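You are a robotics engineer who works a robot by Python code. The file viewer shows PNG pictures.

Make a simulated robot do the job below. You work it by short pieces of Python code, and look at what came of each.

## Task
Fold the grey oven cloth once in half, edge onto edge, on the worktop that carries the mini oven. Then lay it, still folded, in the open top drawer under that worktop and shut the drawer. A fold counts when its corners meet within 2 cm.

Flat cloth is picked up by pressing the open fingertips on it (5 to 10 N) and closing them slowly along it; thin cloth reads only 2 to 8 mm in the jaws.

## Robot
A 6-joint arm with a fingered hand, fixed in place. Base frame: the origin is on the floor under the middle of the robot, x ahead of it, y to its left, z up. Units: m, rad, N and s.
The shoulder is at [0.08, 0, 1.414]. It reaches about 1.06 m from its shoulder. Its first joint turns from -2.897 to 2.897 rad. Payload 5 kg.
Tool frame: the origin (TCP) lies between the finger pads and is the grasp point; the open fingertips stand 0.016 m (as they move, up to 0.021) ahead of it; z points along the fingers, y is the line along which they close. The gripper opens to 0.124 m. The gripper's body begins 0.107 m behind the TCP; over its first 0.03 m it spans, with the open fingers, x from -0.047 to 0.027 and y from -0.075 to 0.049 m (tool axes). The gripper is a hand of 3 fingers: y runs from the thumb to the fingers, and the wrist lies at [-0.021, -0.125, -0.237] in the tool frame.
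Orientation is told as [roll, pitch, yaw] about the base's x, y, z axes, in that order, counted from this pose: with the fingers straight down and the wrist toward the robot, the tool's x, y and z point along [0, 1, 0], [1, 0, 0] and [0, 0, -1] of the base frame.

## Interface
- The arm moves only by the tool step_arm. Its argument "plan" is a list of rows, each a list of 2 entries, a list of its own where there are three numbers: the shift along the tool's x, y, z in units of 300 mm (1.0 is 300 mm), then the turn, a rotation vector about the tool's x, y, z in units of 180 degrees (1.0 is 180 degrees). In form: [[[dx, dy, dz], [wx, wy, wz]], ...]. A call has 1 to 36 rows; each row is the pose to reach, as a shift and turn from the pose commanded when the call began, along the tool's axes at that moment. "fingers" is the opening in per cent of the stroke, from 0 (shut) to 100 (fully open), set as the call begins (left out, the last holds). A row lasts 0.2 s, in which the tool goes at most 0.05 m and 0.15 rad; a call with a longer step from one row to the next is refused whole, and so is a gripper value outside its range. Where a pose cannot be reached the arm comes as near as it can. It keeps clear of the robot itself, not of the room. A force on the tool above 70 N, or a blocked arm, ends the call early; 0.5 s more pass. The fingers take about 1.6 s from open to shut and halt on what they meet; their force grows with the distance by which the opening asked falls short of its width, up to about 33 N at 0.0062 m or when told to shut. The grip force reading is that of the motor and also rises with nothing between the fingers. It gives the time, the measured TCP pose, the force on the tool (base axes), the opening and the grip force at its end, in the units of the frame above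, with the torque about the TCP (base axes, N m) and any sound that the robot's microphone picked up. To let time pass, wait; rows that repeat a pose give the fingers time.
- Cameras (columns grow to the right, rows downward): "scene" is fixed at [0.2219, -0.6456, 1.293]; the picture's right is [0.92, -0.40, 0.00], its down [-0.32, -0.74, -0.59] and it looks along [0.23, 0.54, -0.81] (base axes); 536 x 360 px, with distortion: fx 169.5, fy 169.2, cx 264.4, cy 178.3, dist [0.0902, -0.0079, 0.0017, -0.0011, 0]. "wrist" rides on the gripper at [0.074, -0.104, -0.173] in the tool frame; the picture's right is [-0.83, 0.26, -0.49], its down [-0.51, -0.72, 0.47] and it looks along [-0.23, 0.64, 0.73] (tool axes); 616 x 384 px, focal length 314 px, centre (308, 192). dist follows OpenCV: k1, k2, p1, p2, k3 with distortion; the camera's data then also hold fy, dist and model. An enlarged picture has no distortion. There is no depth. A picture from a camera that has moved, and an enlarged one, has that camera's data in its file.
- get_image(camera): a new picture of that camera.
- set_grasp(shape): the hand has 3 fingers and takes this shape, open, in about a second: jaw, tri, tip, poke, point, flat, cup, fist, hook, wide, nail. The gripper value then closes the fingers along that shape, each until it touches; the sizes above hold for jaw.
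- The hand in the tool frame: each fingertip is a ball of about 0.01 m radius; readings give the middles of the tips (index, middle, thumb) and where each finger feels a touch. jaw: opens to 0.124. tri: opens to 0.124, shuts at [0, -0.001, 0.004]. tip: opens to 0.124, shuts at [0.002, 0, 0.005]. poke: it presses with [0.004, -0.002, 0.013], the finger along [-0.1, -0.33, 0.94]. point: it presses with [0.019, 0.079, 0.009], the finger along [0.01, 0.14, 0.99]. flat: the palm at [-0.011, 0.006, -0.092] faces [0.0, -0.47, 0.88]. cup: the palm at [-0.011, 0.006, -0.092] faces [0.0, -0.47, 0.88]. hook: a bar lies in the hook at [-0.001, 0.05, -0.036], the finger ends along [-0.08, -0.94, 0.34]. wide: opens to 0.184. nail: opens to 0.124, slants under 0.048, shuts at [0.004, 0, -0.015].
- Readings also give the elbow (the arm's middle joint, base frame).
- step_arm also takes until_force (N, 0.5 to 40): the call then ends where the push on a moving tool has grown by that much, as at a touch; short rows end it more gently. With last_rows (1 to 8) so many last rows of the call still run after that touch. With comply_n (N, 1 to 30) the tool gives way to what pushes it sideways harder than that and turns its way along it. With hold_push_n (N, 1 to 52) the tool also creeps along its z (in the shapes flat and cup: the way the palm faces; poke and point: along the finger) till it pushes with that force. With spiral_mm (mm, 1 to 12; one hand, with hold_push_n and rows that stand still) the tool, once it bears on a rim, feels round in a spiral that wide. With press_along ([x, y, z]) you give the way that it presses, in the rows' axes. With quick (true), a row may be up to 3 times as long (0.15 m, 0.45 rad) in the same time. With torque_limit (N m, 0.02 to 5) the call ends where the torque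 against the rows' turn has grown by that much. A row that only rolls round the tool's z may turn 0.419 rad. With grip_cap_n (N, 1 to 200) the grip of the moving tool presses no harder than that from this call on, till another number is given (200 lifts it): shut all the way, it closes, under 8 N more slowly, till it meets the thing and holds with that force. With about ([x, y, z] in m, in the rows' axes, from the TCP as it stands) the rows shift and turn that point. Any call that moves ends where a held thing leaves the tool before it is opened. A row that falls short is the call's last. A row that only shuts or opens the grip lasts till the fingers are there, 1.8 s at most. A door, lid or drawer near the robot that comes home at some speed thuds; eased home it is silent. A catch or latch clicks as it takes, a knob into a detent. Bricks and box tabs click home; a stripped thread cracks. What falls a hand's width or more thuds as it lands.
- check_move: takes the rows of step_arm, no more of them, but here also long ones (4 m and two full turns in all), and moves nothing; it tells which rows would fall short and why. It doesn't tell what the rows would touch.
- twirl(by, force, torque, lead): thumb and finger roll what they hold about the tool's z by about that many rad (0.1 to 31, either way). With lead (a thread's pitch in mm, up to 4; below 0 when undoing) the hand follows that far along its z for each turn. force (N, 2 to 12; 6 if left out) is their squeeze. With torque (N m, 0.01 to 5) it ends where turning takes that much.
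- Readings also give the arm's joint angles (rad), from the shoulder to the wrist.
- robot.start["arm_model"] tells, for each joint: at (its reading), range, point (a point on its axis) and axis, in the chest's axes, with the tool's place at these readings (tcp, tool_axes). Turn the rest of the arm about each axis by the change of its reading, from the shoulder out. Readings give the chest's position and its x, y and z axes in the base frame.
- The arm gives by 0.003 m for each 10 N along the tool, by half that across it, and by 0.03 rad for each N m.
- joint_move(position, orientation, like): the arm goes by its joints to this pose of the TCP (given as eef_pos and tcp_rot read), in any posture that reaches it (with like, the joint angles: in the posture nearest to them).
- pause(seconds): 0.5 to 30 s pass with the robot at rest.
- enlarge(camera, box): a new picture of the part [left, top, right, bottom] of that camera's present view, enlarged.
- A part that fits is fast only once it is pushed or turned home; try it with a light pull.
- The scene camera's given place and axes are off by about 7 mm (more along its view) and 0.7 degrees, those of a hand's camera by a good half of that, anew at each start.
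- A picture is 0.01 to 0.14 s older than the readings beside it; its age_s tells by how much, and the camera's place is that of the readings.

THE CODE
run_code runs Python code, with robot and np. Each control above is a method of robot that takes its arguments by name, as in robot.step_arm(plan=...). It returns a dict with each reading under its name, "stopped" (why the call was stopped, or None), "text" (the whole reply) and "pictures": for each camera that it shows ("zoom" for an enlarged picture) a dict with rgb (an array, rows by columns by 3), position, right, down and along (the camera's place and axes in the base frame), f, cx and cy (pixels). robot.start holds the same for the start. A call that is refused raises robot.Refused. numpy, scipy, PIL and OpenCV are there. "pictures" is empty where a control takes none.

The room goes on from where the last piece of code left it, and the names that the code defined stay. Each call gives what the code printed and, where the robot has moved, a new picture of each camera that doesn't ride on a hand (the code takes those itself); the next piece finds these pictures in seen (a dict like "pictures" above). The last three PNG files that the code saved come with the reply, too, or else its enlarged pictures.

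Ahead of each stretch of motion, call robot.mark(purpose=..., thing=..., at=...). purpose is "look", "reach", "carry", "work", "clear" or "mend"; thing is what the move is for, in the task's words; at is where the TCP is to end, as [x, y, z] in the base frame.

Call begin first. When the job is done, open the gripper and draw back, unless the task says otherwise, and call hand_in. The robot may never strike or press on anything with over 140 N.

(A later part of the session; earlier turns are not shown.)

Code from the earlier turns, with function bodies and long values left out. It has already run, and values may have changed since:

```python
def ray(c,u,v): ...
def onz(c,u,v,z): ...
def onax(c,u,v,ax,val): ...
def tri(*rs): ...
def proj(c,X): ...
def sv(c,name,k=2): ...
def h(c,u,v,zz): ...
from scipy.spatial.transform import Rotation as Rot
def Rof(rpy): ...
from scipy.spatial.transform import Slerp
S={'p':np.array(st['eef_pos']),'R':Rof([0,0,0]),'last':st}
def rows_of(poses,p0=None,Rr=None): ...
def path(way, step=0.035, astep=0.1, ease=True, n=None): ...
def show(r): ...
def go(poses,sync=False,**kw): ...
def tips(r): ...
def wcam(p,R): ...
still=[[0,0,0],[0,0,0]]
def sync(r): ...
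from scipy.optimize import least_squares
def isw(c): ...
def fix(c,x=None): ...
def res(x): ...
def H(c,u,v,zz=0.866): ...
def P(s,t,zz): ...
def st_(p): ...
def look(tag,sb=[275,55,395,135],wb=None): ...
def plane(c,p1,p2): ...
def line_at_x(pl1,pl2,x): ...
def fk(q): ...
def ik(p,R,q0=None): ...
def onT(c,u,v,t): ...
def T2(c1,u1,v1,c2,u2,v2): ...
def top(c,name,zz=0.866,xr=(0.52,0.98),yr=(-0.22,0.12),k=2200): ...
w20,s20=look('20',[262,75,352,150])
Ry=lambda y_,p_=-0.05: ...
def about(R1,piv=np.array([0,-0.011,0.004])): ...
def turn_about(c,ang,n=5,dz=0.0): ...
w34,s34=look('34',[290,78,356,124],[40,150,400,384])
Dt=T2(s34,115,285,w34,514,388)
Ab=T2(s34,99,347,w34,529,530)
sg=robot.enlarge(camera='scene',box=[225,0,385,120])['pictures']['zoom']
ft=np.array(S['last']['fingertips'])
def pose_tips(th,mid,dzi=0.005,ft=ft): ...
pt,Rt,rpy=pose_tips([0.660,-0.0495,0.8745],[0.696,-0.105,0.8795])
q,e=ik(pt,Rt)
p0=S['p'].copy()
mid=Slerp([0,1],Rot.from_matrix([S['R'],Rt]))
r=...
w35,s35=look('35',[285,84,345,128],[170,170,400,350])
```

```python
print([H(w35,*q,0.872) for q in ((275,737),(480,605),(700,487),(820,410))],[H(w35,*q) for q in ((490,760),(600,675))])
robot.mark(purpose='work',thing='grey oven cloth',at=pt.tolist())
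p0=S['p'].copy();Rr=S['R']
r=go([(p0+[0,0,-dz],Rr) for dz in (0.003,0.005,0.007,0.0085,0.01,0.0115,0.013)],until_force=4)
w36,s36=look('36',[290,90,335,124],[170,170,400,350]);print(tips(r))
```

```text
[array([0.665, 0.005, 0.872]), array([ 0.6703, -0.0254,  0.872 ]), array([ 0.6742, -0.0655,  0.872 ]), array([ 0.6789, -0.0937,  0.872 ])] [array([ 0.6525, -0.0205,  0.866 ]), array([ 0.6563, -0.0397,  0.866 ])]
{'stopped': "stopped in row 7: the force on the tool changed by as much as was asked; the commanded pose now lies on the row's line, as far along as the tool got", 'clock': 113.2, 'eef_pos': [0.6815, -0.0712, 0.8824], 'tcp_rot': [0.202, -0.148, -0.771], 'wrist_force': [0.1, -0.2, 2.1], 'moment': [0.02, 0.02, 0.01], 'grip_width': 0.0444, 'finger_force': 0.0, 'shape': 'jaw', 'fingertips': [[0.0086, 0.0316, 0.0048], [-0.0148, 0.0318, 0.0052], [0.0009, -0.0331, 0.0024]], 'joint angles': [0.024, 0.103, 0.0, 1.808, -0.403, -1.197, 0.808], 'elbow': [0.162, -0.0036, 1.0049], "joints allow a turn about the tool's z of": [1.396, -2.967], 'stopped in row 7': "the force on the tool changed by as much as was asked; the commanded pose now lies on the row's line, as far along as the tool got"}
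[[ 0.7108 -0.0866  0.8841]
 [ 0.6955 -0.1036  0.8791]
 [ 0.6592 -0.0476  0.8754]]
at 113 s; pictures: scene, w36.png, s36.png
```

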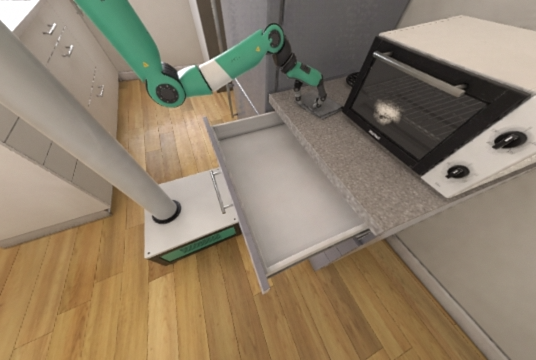

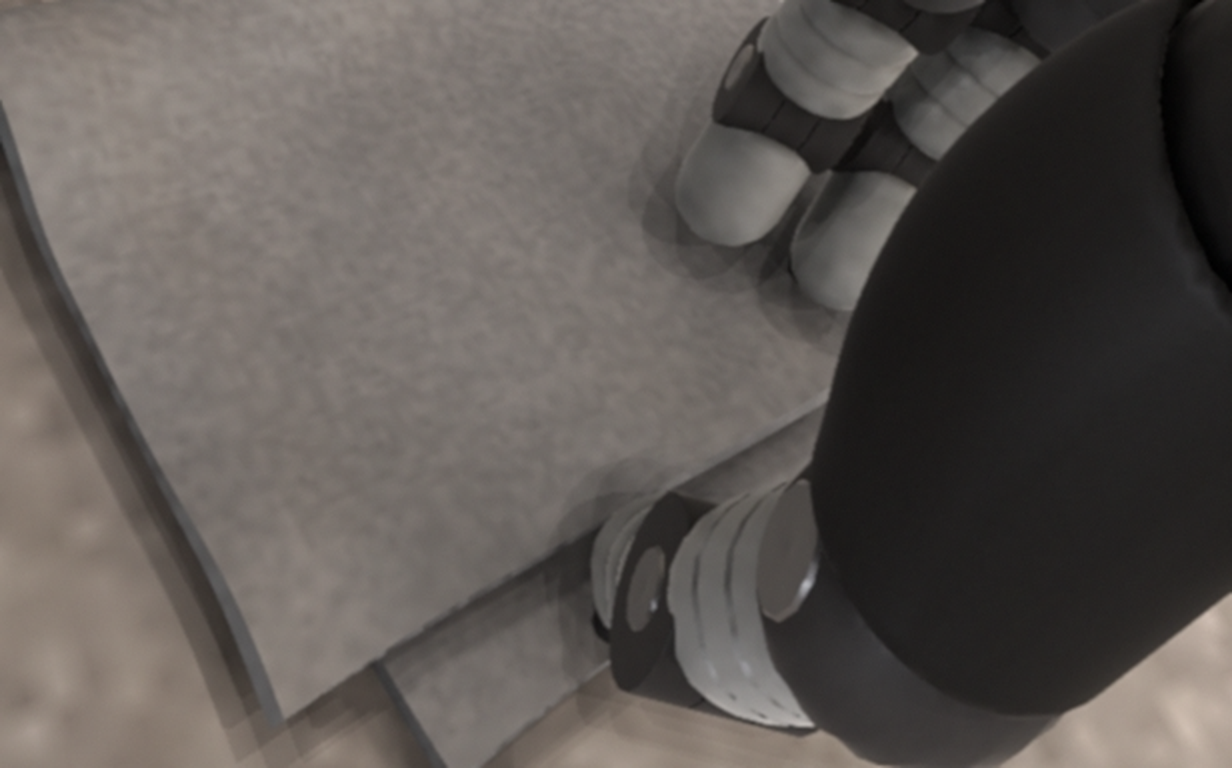

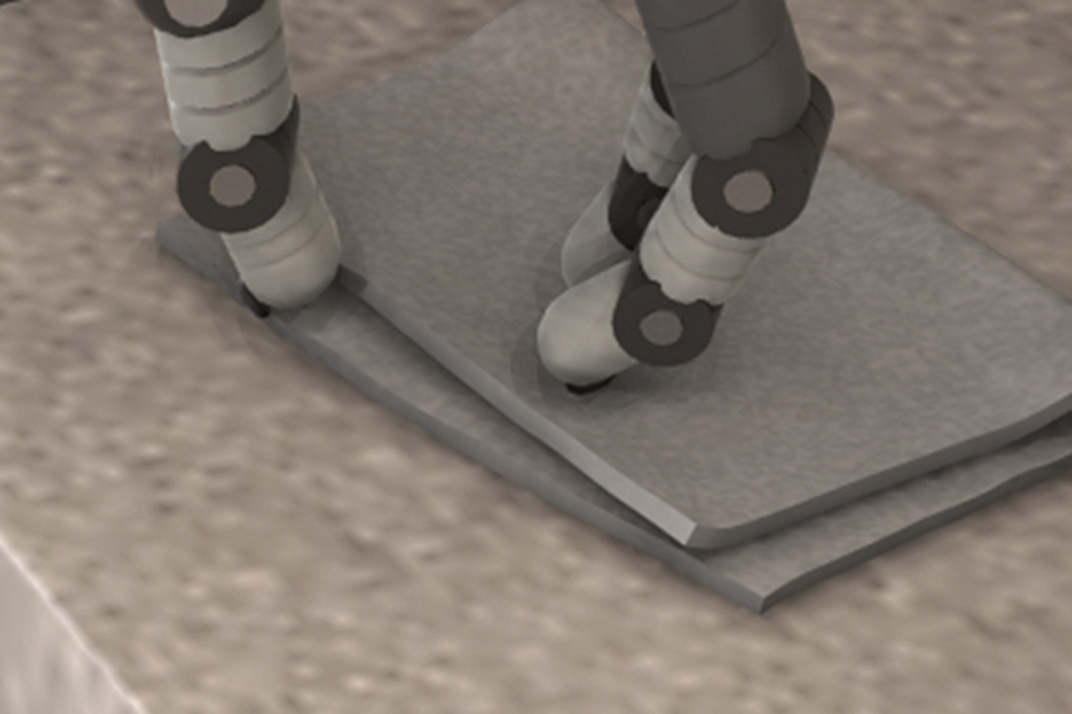

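```python
th=np.array([0.6592,-0.0476,0.8725]);dv=np.array([0.0363,-0.056,0]);dv/=np.linalg.norm(dv)
pa,Ra,_=pose_tips(th,th+dv*0.066+[0,0,0.0042])
r=go([(pa,Ra)]*2,hold_push_n=4.5)
zt=tips(r)[2][2]
ft2=ft+np.array([[0,0.0075,0],[0,0.0075,0],[0,-0.0075,0]])
pa,Ra,_=pose_tips(th,th+dv*0.066+[0,0,0.0042]);pb,Rb,_=pose_tips(th,th+dv*0.081+[0,0,0.0042],ft=ft2)
dp=pb-pa;dR=Rb@Ra.T
r=go([(S['p']+dp,dR@S['R'])]*3,hold_push_n=4.5,fingers=48)
w37,s37=look('37',[285,86,345,128],[150,150,400,384]);print(tips(r))
```

```text
{'stopped': None, 'clock': 113.7, 'eef_pos': [0.6828, -0.0725, 0.8813], 'tcp_rot': [0.204, -0.127, -0.771], 'wrist_force': [-0.3, -0.9, 4.8], 'moment': [0.05, 0.09, -0.02], 'grip_width': 0.0434, 'finger_force': 0.1, 'shape': 'jaw', 'fingertips': [[0.0086, 0.0316, 0.0048], [-0.0148, 0.0318, 0.0052], [0.0004, -0.0335, 0.0046]], 'joint angles': [0.033, 0.11, 0.0, 1.805, -0.382, -1.211, 0.799], 'elbow': [0.1654, -0.0008, 1.0058], "joints allow a turn about the tool's z of": [1.396, -2.967]}
{'stopped': None, 'clock': 114.8, 'eef_pos': [0.6856, -0.0778, 0.8815], 'tcp_rot': [0.206, -0.098, -0.813], 'wrist_force': [-1.2, 1.5, 3.8], 'mean force': [0.03, -0.28, 3.57], 'moment': [0.07, 0.14, -0.02], 'grip_width': 0.0603, 'finger_force': 8.0, 'shape': 'jaw', 'fingertips': [[0.0079, 0.0368, 0.0052], [-0.0161, 0.0419, 0.0043], [0.001, -0.0405, 0.0044]], 'joint angles': [0.042, 0.138, 0.0, 1.78, -0.382, -1.25, 0.827], 'elbow': [0.1782, -0.0044, 1.007], "joints allow a turn about the tool's z of": [1.396, -2.967]}
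[[ 0.7174 -0.0986  0.8816]
 [ 0.704  -0.1188  0.8781]
 [ 0.6595 -0.0475  0.8735]]
at 115 s; pictures: scene, w37.png, s37.png
```

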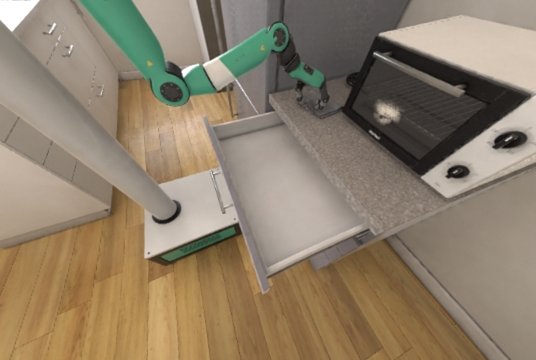

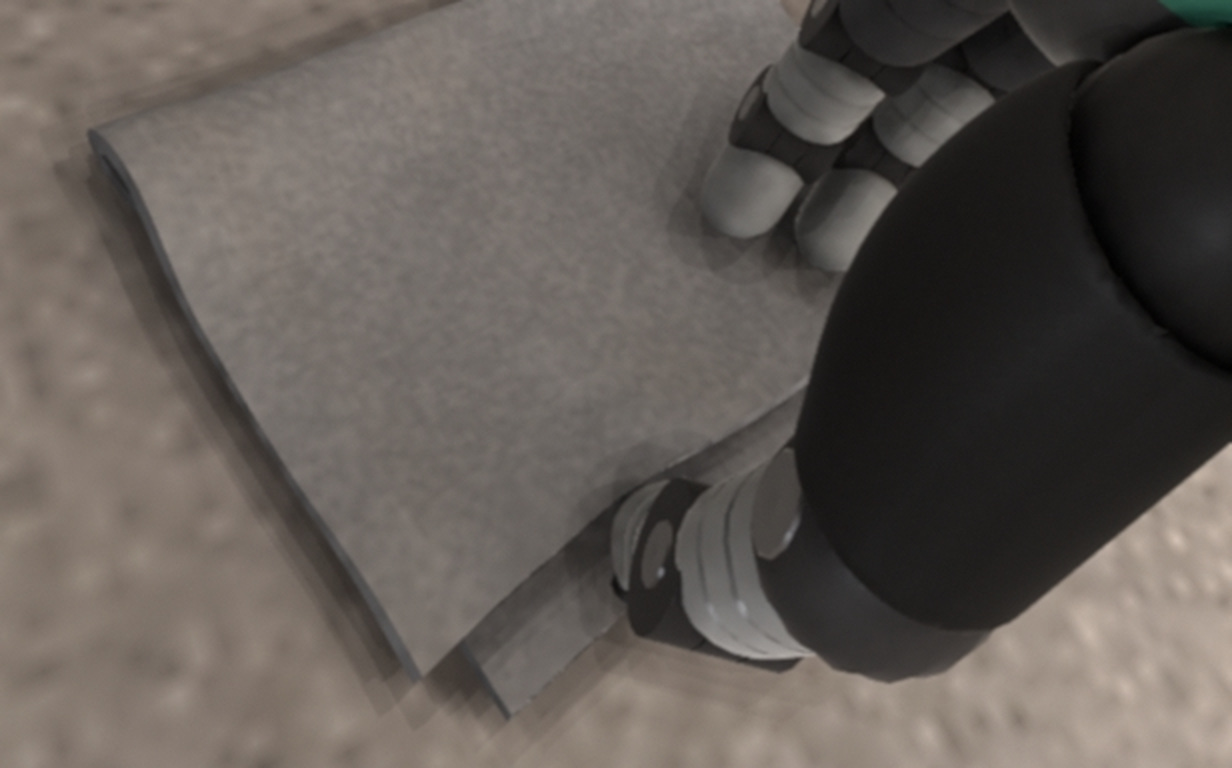

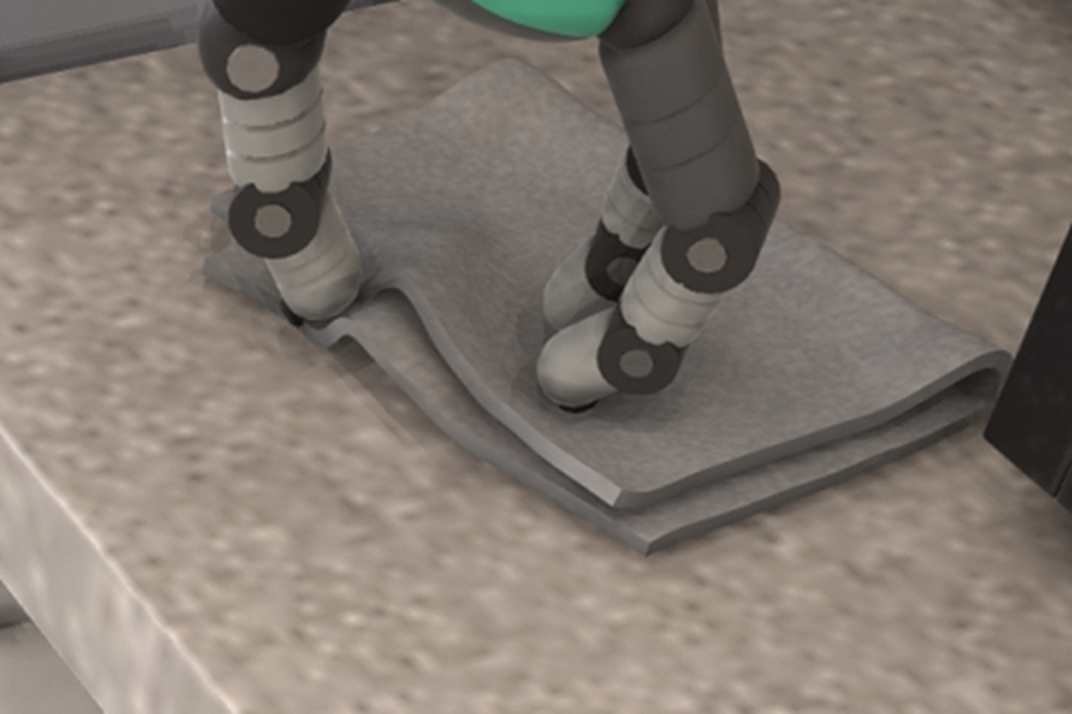

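```python
print(r['text'])
Dt=T2(s37,211,203,w37,420,675);Ab=T2(s37,205,265,w37,511,714);print('Dtop',Dt,'Abot',Ab,Dt[0]-Ab[0])
print('Bbot',H(s37,647,544),'Ctop',H(s37,620,491,0.876),'foldL',T2(s37,515,58,w37,92,132))
```

```text
clock: 114.8
eef_pos: [0.6856, -0.0778, 0.8815]
tcp_rot: [0.206, -0.098, -0.813]
wrist_force: [-1.2, 1.5, 3.8]
mean force: [0.03, -0.28, 3.57]
moment: [0.07, 0.14, -0.02]
grip_width: 0.0603
finger_force: 8.0
shape: jaw
fingertips: [[0.0079, 0.0368, 0.0052], [-0.0161, 0.0419, 0.0043], [0.001, -0.0405, 0.0044]]
joint angles: [0.042, 0.138, 0.0, 1.78, -0.382, -1.25, 0.827]
elbow: [0.1782, -0.0044, 1.007]
joints allow a turn about the tool's z of: [1.396, -2.967]
chest position: [-0.0007, -0.0008, 1.4135]
chest axes: [[1.0, -0.0002, 0.0002], [0.0002, 1.0, 0.0], [-0.0002, 0.0, 1.0]]
Dtop (array([ 0.6624, -0.0002,  0.8696]), 0.0007) Abot (array([ 0.6531, -0.0135,  0.8607]), 0.0007) [0.0093 0.0133 0.009 ]
Bbot [ 0.6895 -0.1712  0.866 ] Ctop [ 0.6848 -0.1617  0.876 ] foldL (array([0.7711, 0.0207, 0.8795]), 0.0019)
at 115 s; pictures: none, as the robot has not moved
```

```python
r=robot.pause(seconds=0.5);show(r)
w38,s38=look('38',[285,86,345,128],[150,150,400,384]);print(tips(r))
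```

```text
{'stopped': None, 'clock': 115.8, 'eef_pos': [0.687, -0.0777, 0.8814], 'tcp_rot': [0.205, -0.101, -0.813], 'wrist_force': [-0.1, -0.4, 3.5], 'mean force': [0.67, -0.7, 2.76], 'moment': [0.04, 0.07, 0.01], 'grip_width': 0.05, 'finger_force': 1.3, 'shape': 'jaw', 'fingertips': [[0.0081, 0.0333, 0.0052], [-0.0159, 0.0368, 0.0044], [0.0009, -0.0341, 0.0029]], 'joint angles': [0.04, 0.136, 0.0, 1.78, -0.386, -1.244, 0.829], 'elbow': [0.1782, -0.0044, 1.007]}
[[ 0.7165 -0.0958  0.8813]
 [ 0.702  -0.1149  0.8776]
 [ 0.6649 -0.0522  0.8753]]
at 116 s; pictures: scene, w38.png, s38.png
```

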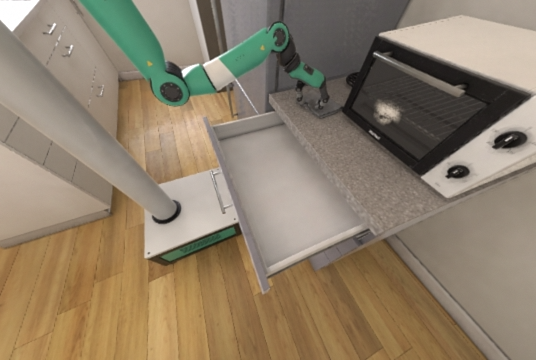

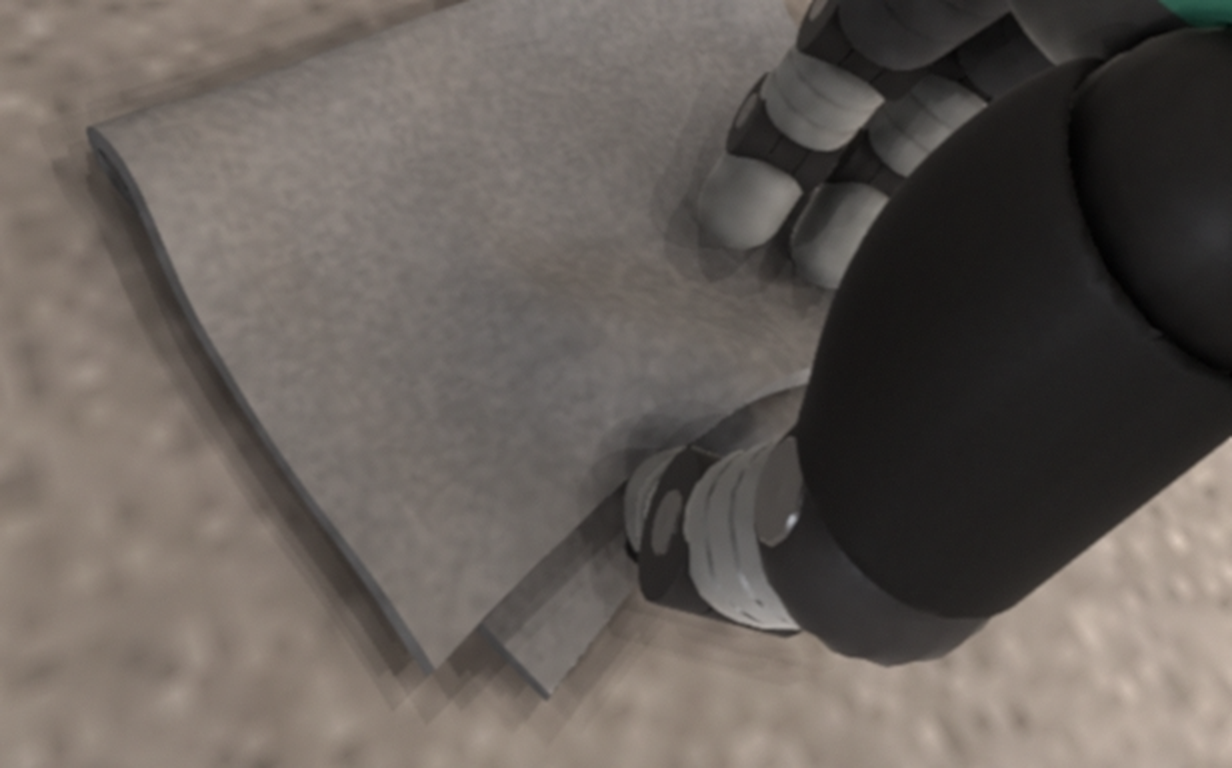

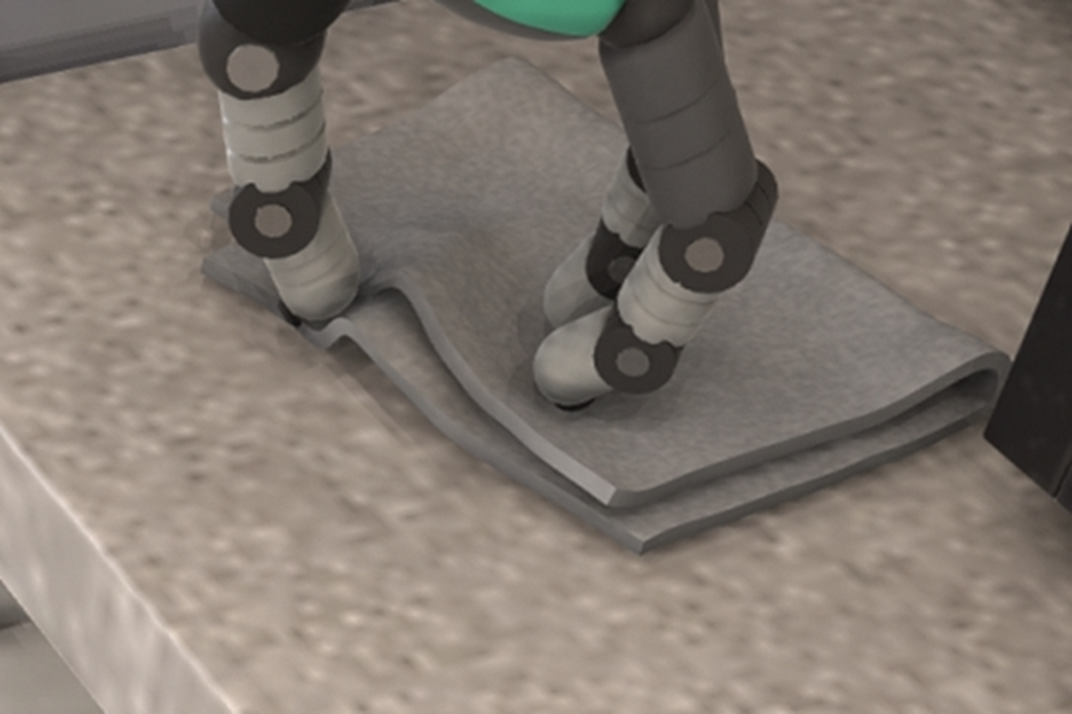

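```python
S['p']=np.array(r['eef_pos']);S['R']=Rof(r['tcp_rot'])
p0=S['p'].copy();Rr=S['R'].copy()
Rp=Rr@Rot.from_rotvec([0.028,0,0]).as_matrix()
if (Rp@[0,1,0])[2]>(Rr@[0,1,0])[2]: Rp=Rr@Rot.from_rotvec([-0.028,0,0]).as_matrix()
r=go([(p0+[0,0,-0.0005],Rp),(p0+[0,0,-0.0005],Rp),(p0+[0,0,0.001],Rp),(p0+[0,0,0.008],Rp),(p0+[0,0,0.02],Rp),(p0+[0.002,-0.002,0.03],Rp)],fingers=64)
w39,s39=look('39',[285,86,345,128],[150,150,400,384]);print(tips(r))
```

```text
{'stopped': None, 'clock': 117.4, 'eef_pos': [0.6881, -0.0792, 0.9082], 'tcp_rot': [0.202, -0.074, -0.814], 'wrist_force': [-0.4, -0.6, 0.0], 'moment': [-0.02, -0.02, -0.01], 'grip_width': 0.0784, 'finger_force': 0.0, 'shape': 'jaw', 'fingertips': [[0.0073, 0.0473, 0.0053], [-0.0161, 0.0485, 0.0035], [-0.0005, -0.0485, 0.0041]], 'joint angles': [0.051, 0.171, 0.0, 1.826, -0.354, -1.337, 0.787], 'elbow': [0.1886, -0.009, 1.0108], "joints allow a turn about the tool's z of": [1.222, -2.793]}
[[ 0.7266 -0.1081  0.908 ]
 [ 0.7107 -0.1251  0.9051]
 [ 0.6553 -0.044   0.9005]]
at 117 s; pictures: scene, w39.png, s39.png
```

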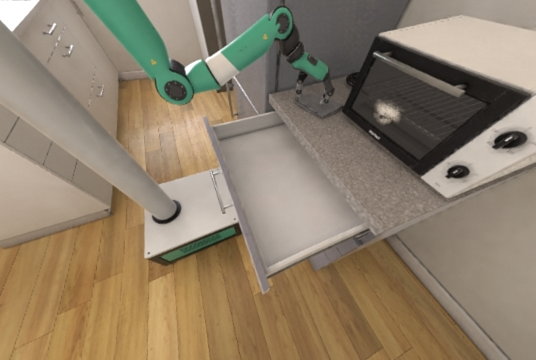

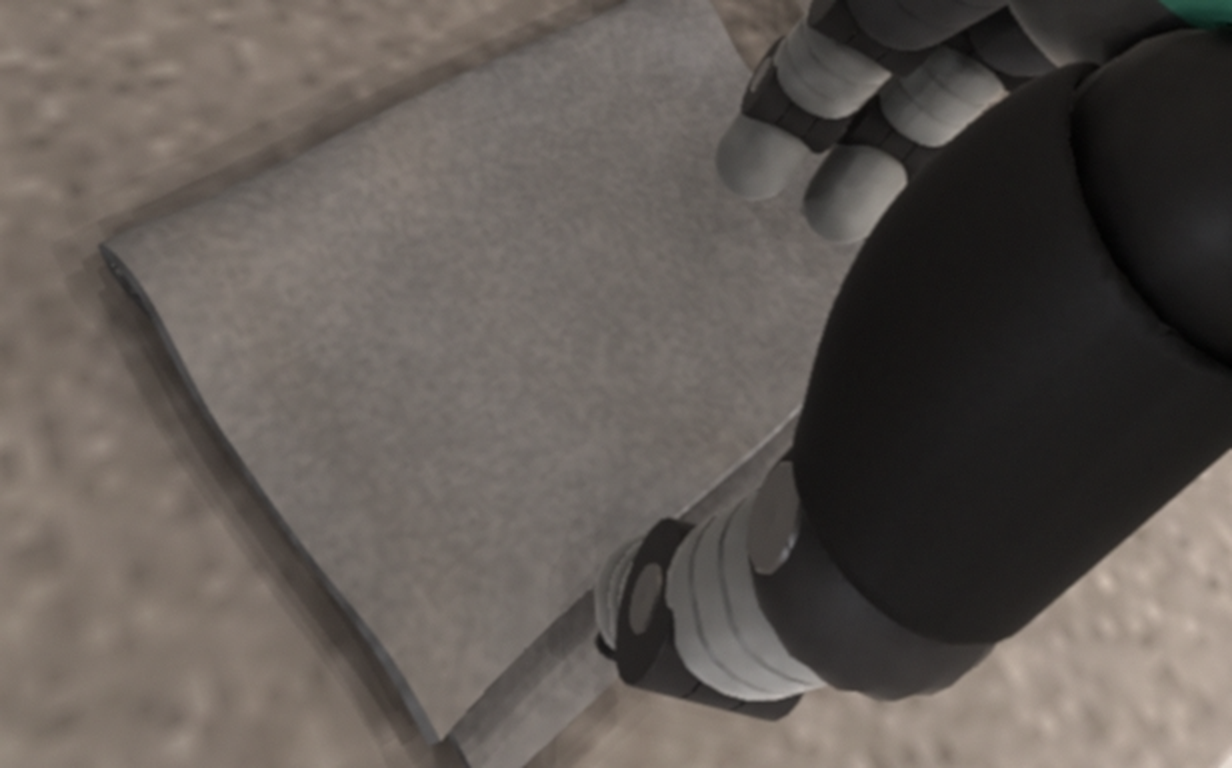

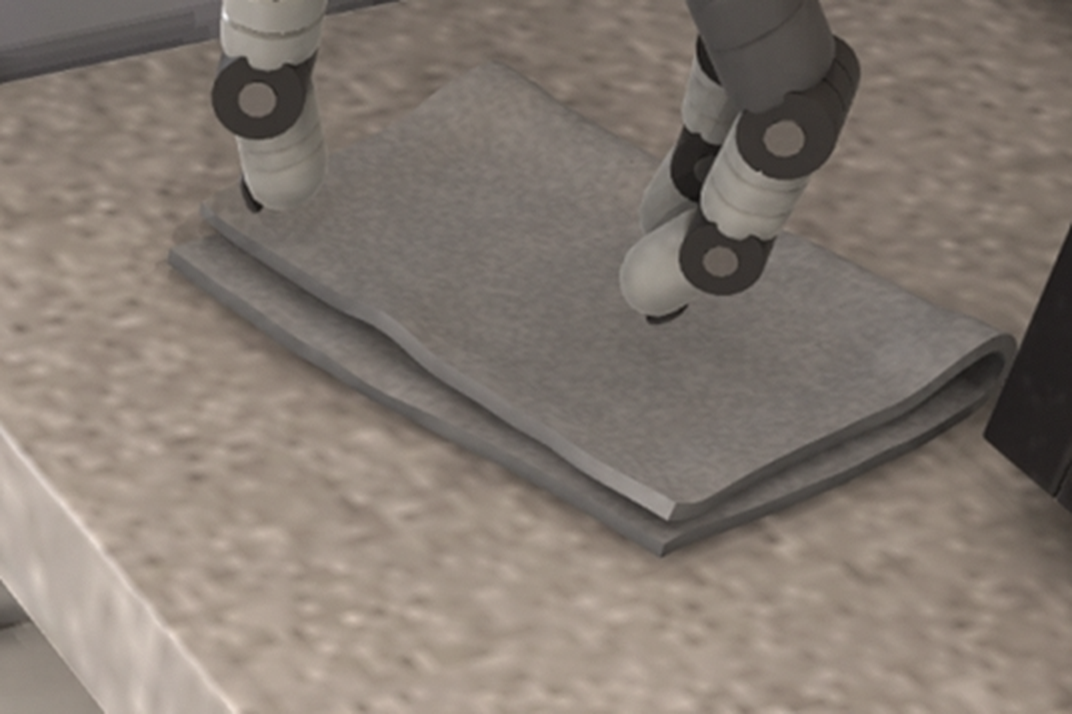

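```python
Dt=T2(s39,203,208,w39,440,740);Ab=H(s39,168,252);print('Dtop',Dt,'Abot',Ab,Dt[0]-Ab,np.linalg.norm(Dt[0]-Ab))
Bb=H(s39,662,546)
for zz in (0.873,0.876,0.879): Ct=H(s39,675,504,zz);print('Bbot',Bb,'Ctop',Ct,Ct-Bb,np.linalg.norm(Ct-Bb),np.linalg.norm(Ct-Dt[0]))
print('foldL',T2(s39,495,62,w39,103,247),'foldR',T2(s39,1010,338,w39,700,-5))
print('bottom left edge (wrist)',H(w39,455,742),H(w39,470,766),'bottom front',H(w39,525,767),H(w39,615,682))
```

```text
Dtop (array([ 0.656 , -0.0057,  0.8723]), 0.0003) Abot [ 0.6425 -0.0119  0.866 ] [0.0135 0.0062 0.0063] 0.0161119258830726
Bbot [ 0.6924 -0.1733  0.866 ] Ctop [ 0.6975 -0.1679  0.873 ] [0.0051 0.0054 0.007 ] 0.010188911584258628 0.16740869919695373
Bbot [ 0.6924 -0.1733  0.866 ] Ctop [ 0.6942 -0.1713  0.876 ] [0.0018 0.002  0.01  ] 0.01035513832341247 0.16995413352808436
Bbot [ 0.6924 -0.1733  0.866 ] Ctop [ 0.6909 -0.1746  0.879 ] [-0.0015 -0.0014  0.013 ] 0.013158194029016248 0.1726430903619686
foldL (array([0.7651, 0.0215, 0.8787]), 0.0017) foldR (array([ 0.8074, -0.1488,  0.8789]), 0.0021)
bottom left edge (wrist) [ 0.6553 -0.0092  0.866 ] [ 0.6506 -0.0101  0.866 ] bottom front [ 0.6458 -0.0186  0.866 ] [ 0.6503 -0.0398  0.866 ]
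at 117 s; pictures: none, as the robot has not moved
```

```python
yaw=0.235;eL=np.array([np.cos(yaw),np.sin(yaw),0]);eW=np.array([-np.sin(yaw),np.cos(yaw),0])
G=np.array([0.675,-0.0885,0])+0.056*eL+0.002*eW
Rg=Rof([0,-0.025,yaw])
# reach check for the drawer, no motion
q=None
for p_,y_,pit in (([0.6,-0.14,0.95],0.1,0),([0.46,-0.2,0.93],0,-0.05),([0.43,-0.22,0.80],-0.1,-0.03),([0.43,-0.22,0.725],-0.1,-0.025)):
    q,e=ik(np.array(p_),Rof([0,pit,y_]),q);print(q,round(e,4),fk(q)[2][[3,5]])
robot.mark(purpose='reach',thing='folded grey oven cloth',at=[float(G[0]),float(G[1]),0.883])
mid=Slerp([0,1],Rot.from_matrix([S['R'],Rg]))
r=go(path([([0.712,-0.076,0.917],mid(0.6).as_matrix()),([G[0]-0.002,G[1],0.906],mid(0.97).as_matrix()),([G[0],G[1],0.889],Rg)],step=0.012,astep=0.1),fingers=46)
w40,s40=look('40',[288,80,354,128],[60,150,400,384]);print(tips(r))
```

```text
[ 0.4094  0.1689  0.      2.0054  0.298  -1.5915 -0.4131] 0.0 [[ 0.1793 -0.0441  1.0112]
 [ 0.478  -0.1737  1.1875]]
[ 0.735  -0.1021  0.      2.2396  0.4444 -1.5817 -0.6012] 0.0 [[ 0.0774  0.0011  0.9968]
 [ 0.3235 -0.2214  1.161 ]]
[ 0.8082 -0.2259  0.      1.994   0.4427 -1.2525 -0.7361] 0.0 [[ 0.042   0.0385  1.0003]
 [ 0.2967 -0.2281  1.0337]]
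[ 0.8058 -0.2219  0.      1.7895  0.4762 -1.0751 -0.829 ] 0.0 [[ 0.043   0.0372  1.0001]
 [ 0.2978 -0.2282  0.9593]]
{'stopped': None, 'clock': 120.7, 'eef_pos': [0.7285, -0.0732, 0.8874], 'tcp_rot': [0.001, -0.027, 0.23], 'wrist_force': [0.0, 0.2, 0.3], 'moment': [-0.02, 0.02, -0.01], 'grip_width': 0.0572, 'finger_force': 0.1, 'shape': 'jaw', 'fingertips': [[0.0077, 0.0373, 0.0048], [-0.016, 0.0381, 0.0049], [0.0005, -0.0409, 0.0043]], 'joint angles': [0.232, 0.351, 0.0, 1.557, 0.293, -1.299, -0.452], 'elbow': [0.2557, -0.0365, 1.0359], "joints allow a turn about the tool's z of": [2.618, -1.571]}
[[ 0.7632 -0.0572  0.8836]
 [ 0.7694 -0.0801  0.8835]
 [ 0.6887 -0.082   0.882 ]]
at 121 s; pictures: scene, w40.png, s40.png
```

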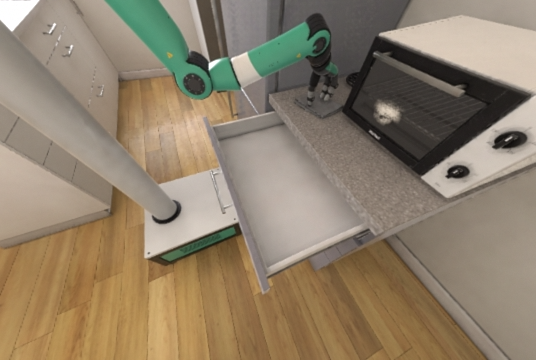

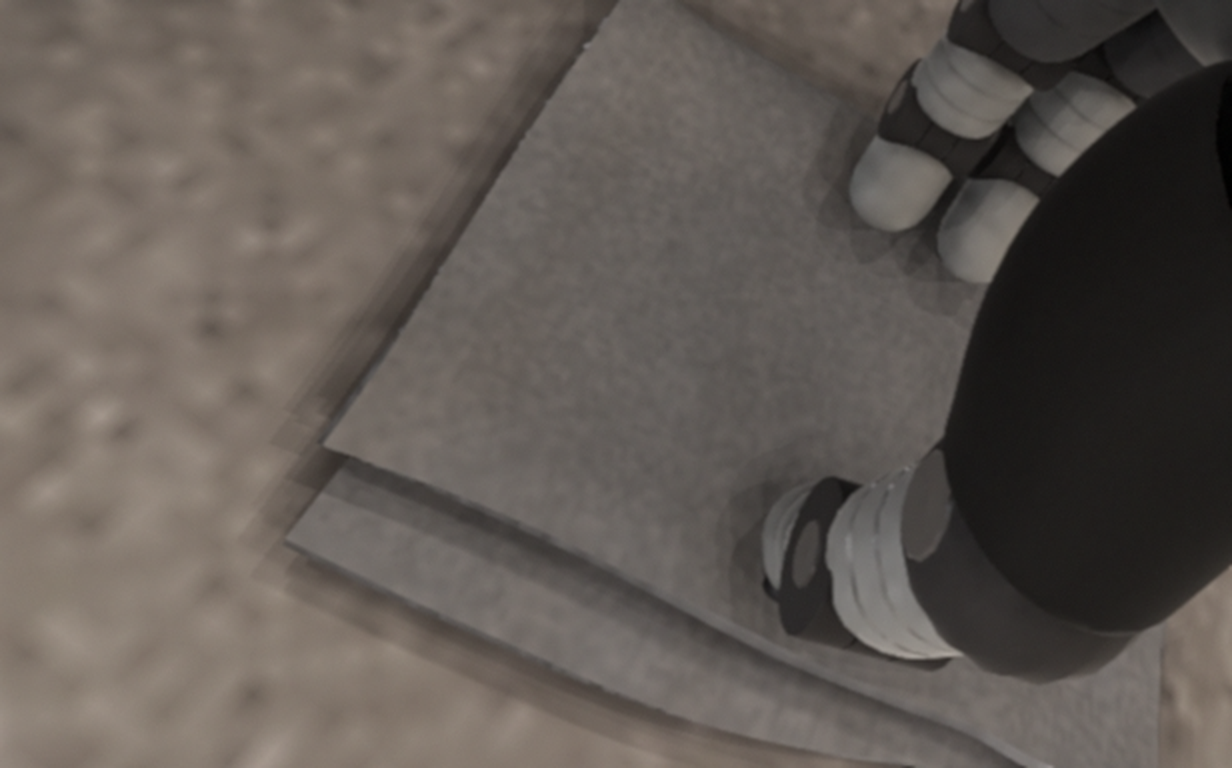

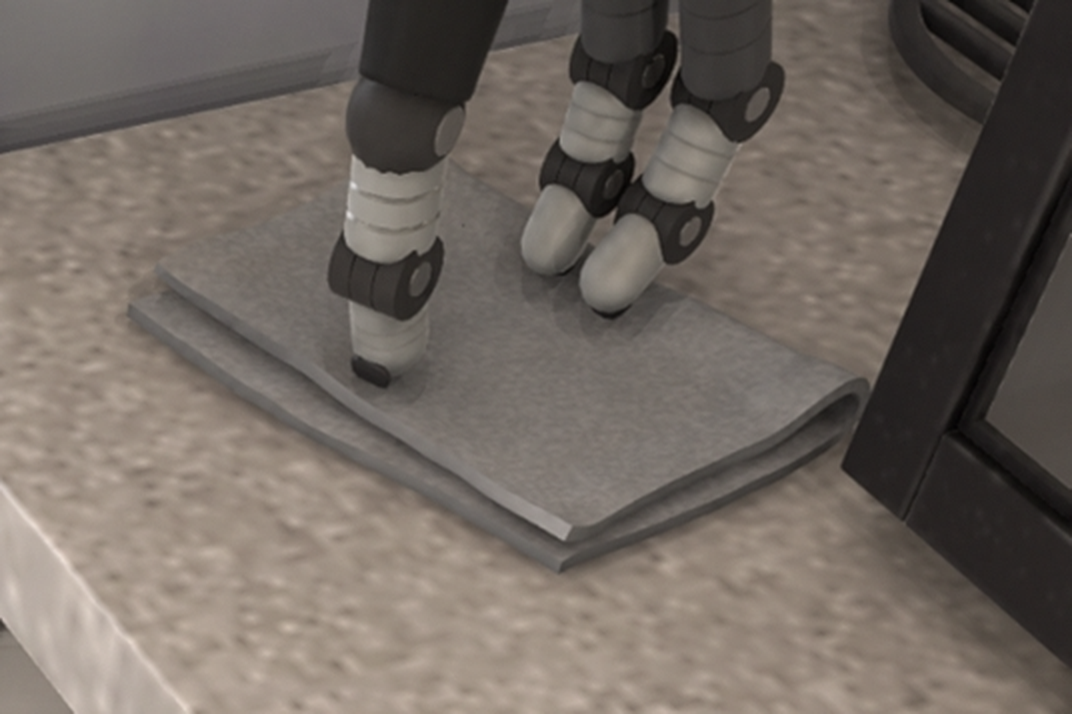

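```python
Dt=T2(s40,158,264,w40,323,444);Ab=T2(s40,129,305,w40,285,541);g=np.linalg.norm(Dt[0]-Ab[0]);print(Dt,Ab,Dt[0]-Ab[0],g)
if g<0.0175:
    robot.mark(purpose='work',thing='folded grey oven cloth',at=[0.7285,-0.0732,0.881])
    p0=S['p'].copy();Rr=S['R']
    r=go([(p0+[0,0,-0.004],Rr),(p0+[0,0,-0.0065],Rr),(p0+[0,0,-0.0075],Rr)],hold_push_n=6)
    r=robot.step_arm(plan=[still]*7,hold_push_n=6,fingers=0,grip_cap_n=7.8);sync(r)
    w41,s41=look('41',[288,80,354,128],[60,150,400,384]);print(tips(r))
```

```text
(array([ 0.6541, -0.0053,  0.8734]), 0.0013) (array([ 0.6423, -0.011 ,  0.8657]), 0.0011) [0.0118 0.0056 0.0077] 0.015155727026924226
{'stopped': None, 'clock': 121.4, 'eef_pos': [0.7305, -0.0742, 0.8809], 'tcp_rot': [-0.001, -0.027, 0.23], 'wrist_force': [-1.9, 1.0, 10.0], 'moment': [-0.04, 0.18, 0.01], 'grip_width': 0.0573, 'finger_force': 0.0, 'shape': 'jaw', 'fingertips': [[0.0077, 0.0373, 0.0048], [-0.0153, 0.0382, 0.0054], [0.0004, -0.0404, 0.0042]], 'joint angles': [0.23, 0.349, 0.0, 1.539, 0.291, -1.281, -0.457], 'elbow': [0.2528, -0.0429, 1.0343], "joints allow a turn about the tool's z of": [2.618, -1.571]}
{'stopped': None, 'clock': 123.3, 'eef_pos': [0.7286, -0.073, 0.8809], 'tcp_rot': [-0.003, -0.027, 0.229], 'wrist_force': [0.0, 0.2, 7.5], 'mean force': [-0.63, -0.06, 6.95], 'moment': [-0.03, 0.07, -0.02], 'grip_width': 0.0081, 'finger_force': 0.0, 'shape': 'jaw', 'fingertips': [[0.0083, 0.0111, 0.0063], [-0.015, 0.0117, 0.0056], [-0.0004, -0.0214, 0.0045]], 'joint angles': [0.232, 0.347, 0.0, 1.543, 0.293, -1.283, -0.457], 'elbow': [0.2528, -0.0429, 1.0343], "joints allow a turn about the tool's z of": [2.618, -1.571]}
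[[ 0.7377 -0.0624  0.8749]
 [ 0.7435 -0.0849  0.8757]
 [ 0.708  -0.0782  0.8758]]
at 124 s; pictures: scene, w41.png, s41.png
```

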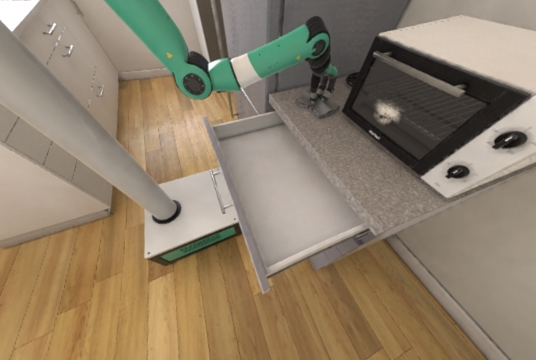

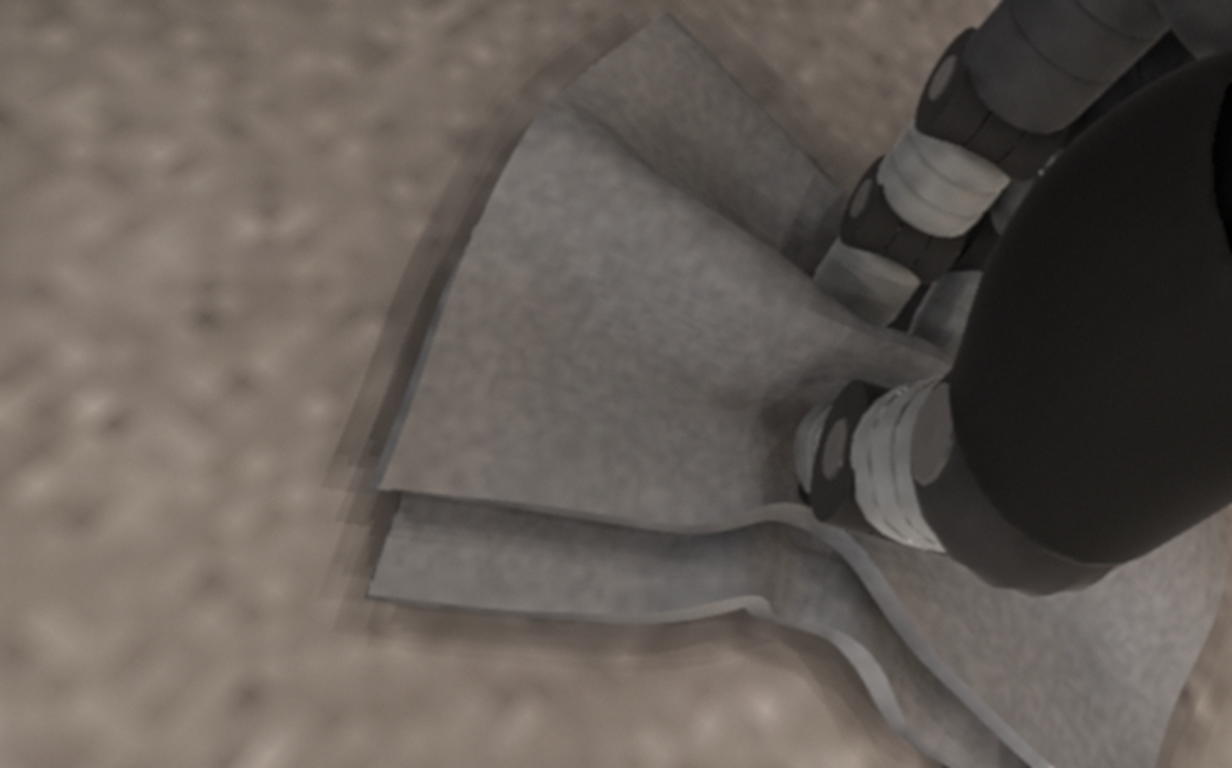

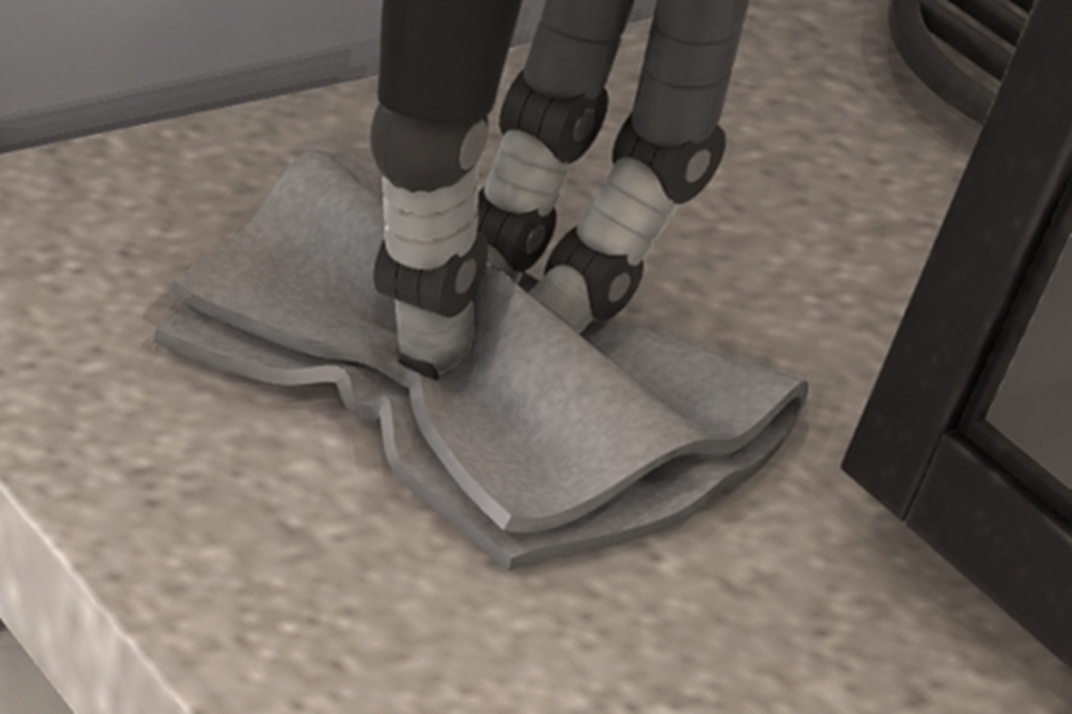

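```python
r=robot.step_arm(plan=[still]*3,hold_push_n=4,fingers=0,grip_cap_n=12);sync(r)
robot.mark(purpose='carry',thing='folded grey oven cloth',at=[0.43,-0.22,0.727])
p0=S['p'].copy()
r=go(path([(p0+[-0.002,-0.001,0.022],Rg),(p0+[-0.03,-0.014,0.055],Rof([0,-0.025,0.21]))],step=0.012))
w42,s42=look('42',[282,68,348,116],[60,150,400,384]);print(tips(r))
```

```text
{'stopped': None, 'clock': 124.4, 'eef_pos': [0.7284, -0.0728, 0.8828], 'tcp_rot': [-0.002, -0.027, 0.229], 'wrist_force': [0.7, -0.1, 5.1], 'mean force': [0.28, 0.13, 5.39], 'moment': [-0.01, 0.04, -0.02], 'grip_width': 0.0002, 'finger_force': 12.5, 'shape': 'jaw', 'fingertips': [[0.0084, 0.002, 0.0045], [-0.0162, 0.0035, 0.0042], [-0.0007, -0.0213, 0.0057]], 'joint angles': [0.23, 0.349, 0.0, 1.545, 0.293, -1.285, -0.456], 'elbow': [0.2528, -0.0429, 1.0343], "joints allow a turn about the tool's z of": [2.618, -1.571]}
{'stopped': None, 'clock': 126.4, 'eef_pos': [0.697, -0.0881, 0.9348], 'tcp_rot': [-0.003, -0.021, 0.211], 'wrist_force': [-0.6, -0.9, -0.6], 'moment': [0.0, 0.04, -0.04], 'grip_width': 0.0002, 'finger_force': 11.4, 'shape': 'jaw', 'fingertips': [[0.0077, 0.0021, 0.0031], [-0.0162, 0.0035, 0.0042], [-0.0007, -0.0213, 0.0057]], 'joint angles': [0.265, 0.323, 0.0, 1.733, 0.288, -1.45, -0.424], 'elbow': [0.2407, -0.0455, 1.0327], "joints allow a turn about the tool's z of": [1.92, -1.571]}
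[[ 0.6975 -0.0801  0.9317]
 [ 0.7039 -0.1032  0.9307]
 [ 0.6764 -0.0932  0.9287]]
at 127 s; pictures: scene, w42.png, s42.png
```

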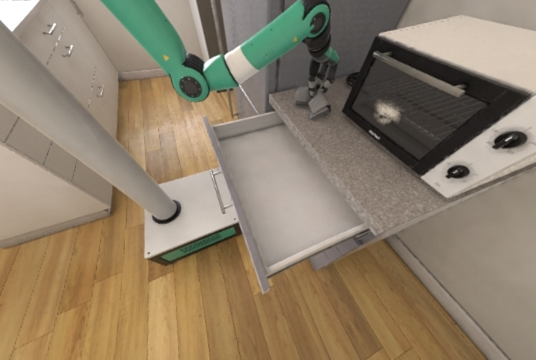

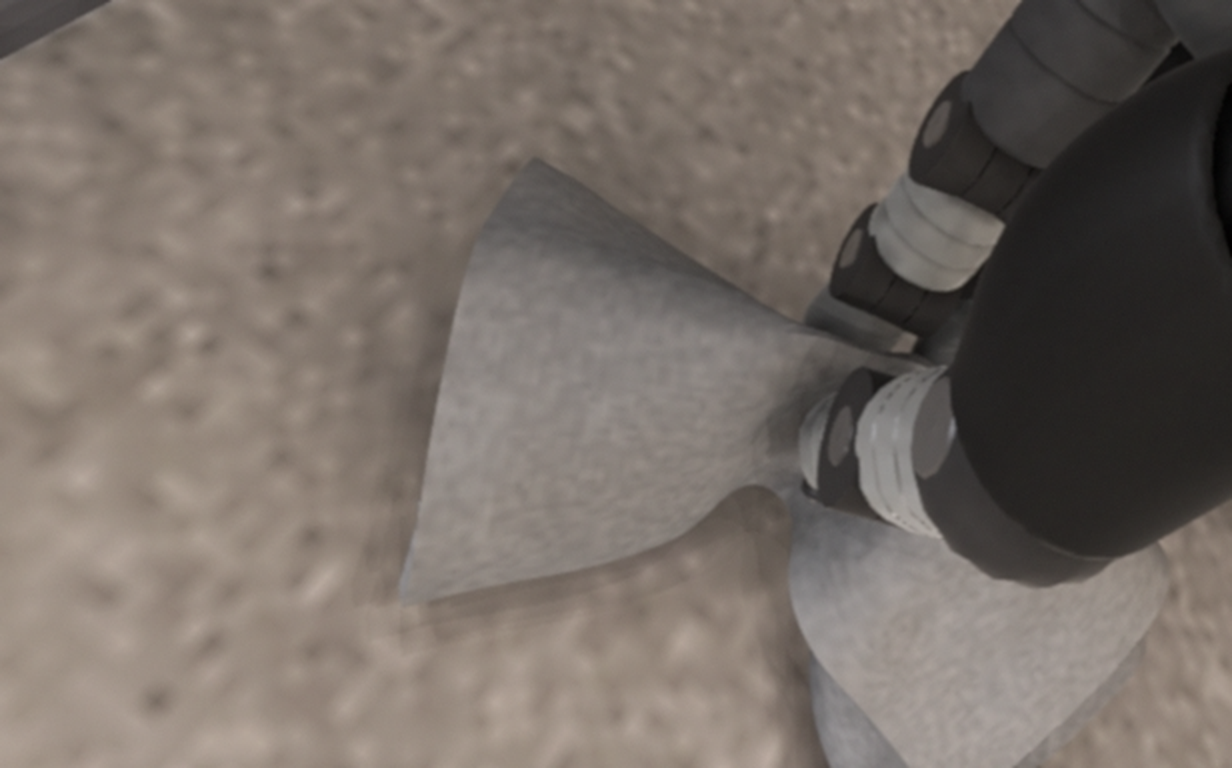

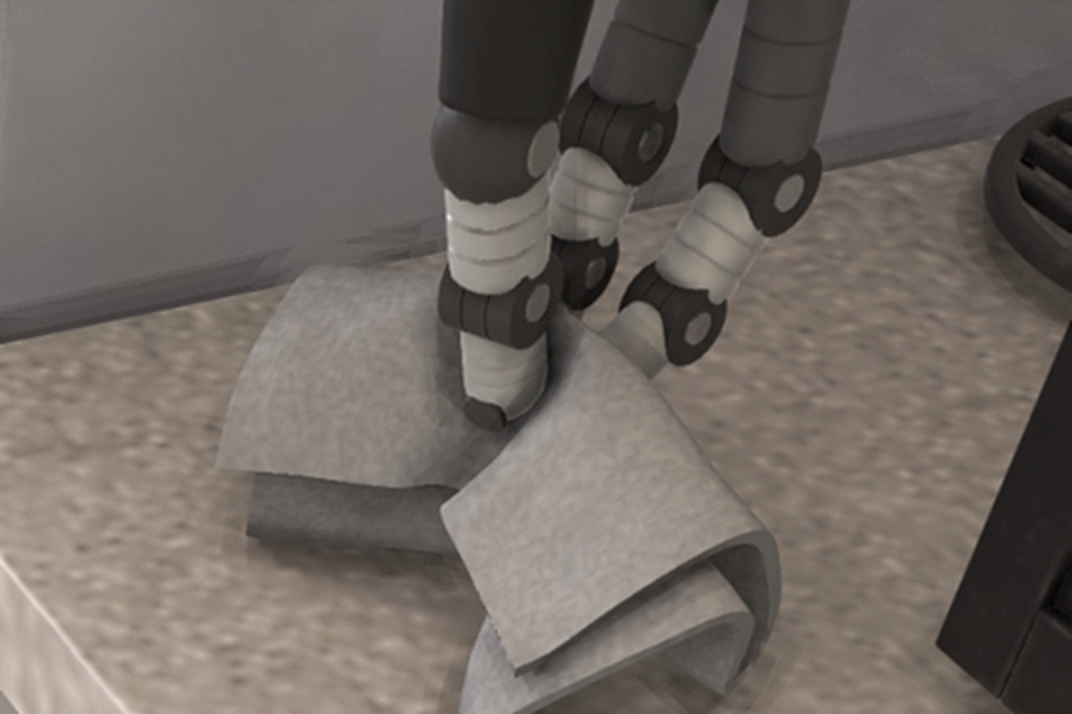

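```python
a=robot.enlarge(camera='scene',box=[285,82,345,126])['pictures']['zoom'];sv(a,'a.png')
b=robot.enlarge(camera='wrist',box=[200,220,420,384])['pictures']['zoom'];sv(b,'b.png')
print('Dtop',T2(s42,217,468,w42,399,600))
```

```text
Dtop (array([ 0.6208, -0.0434,  0.8914]), 0.0016)
at 131 s; pictures: a.png, b.png
```

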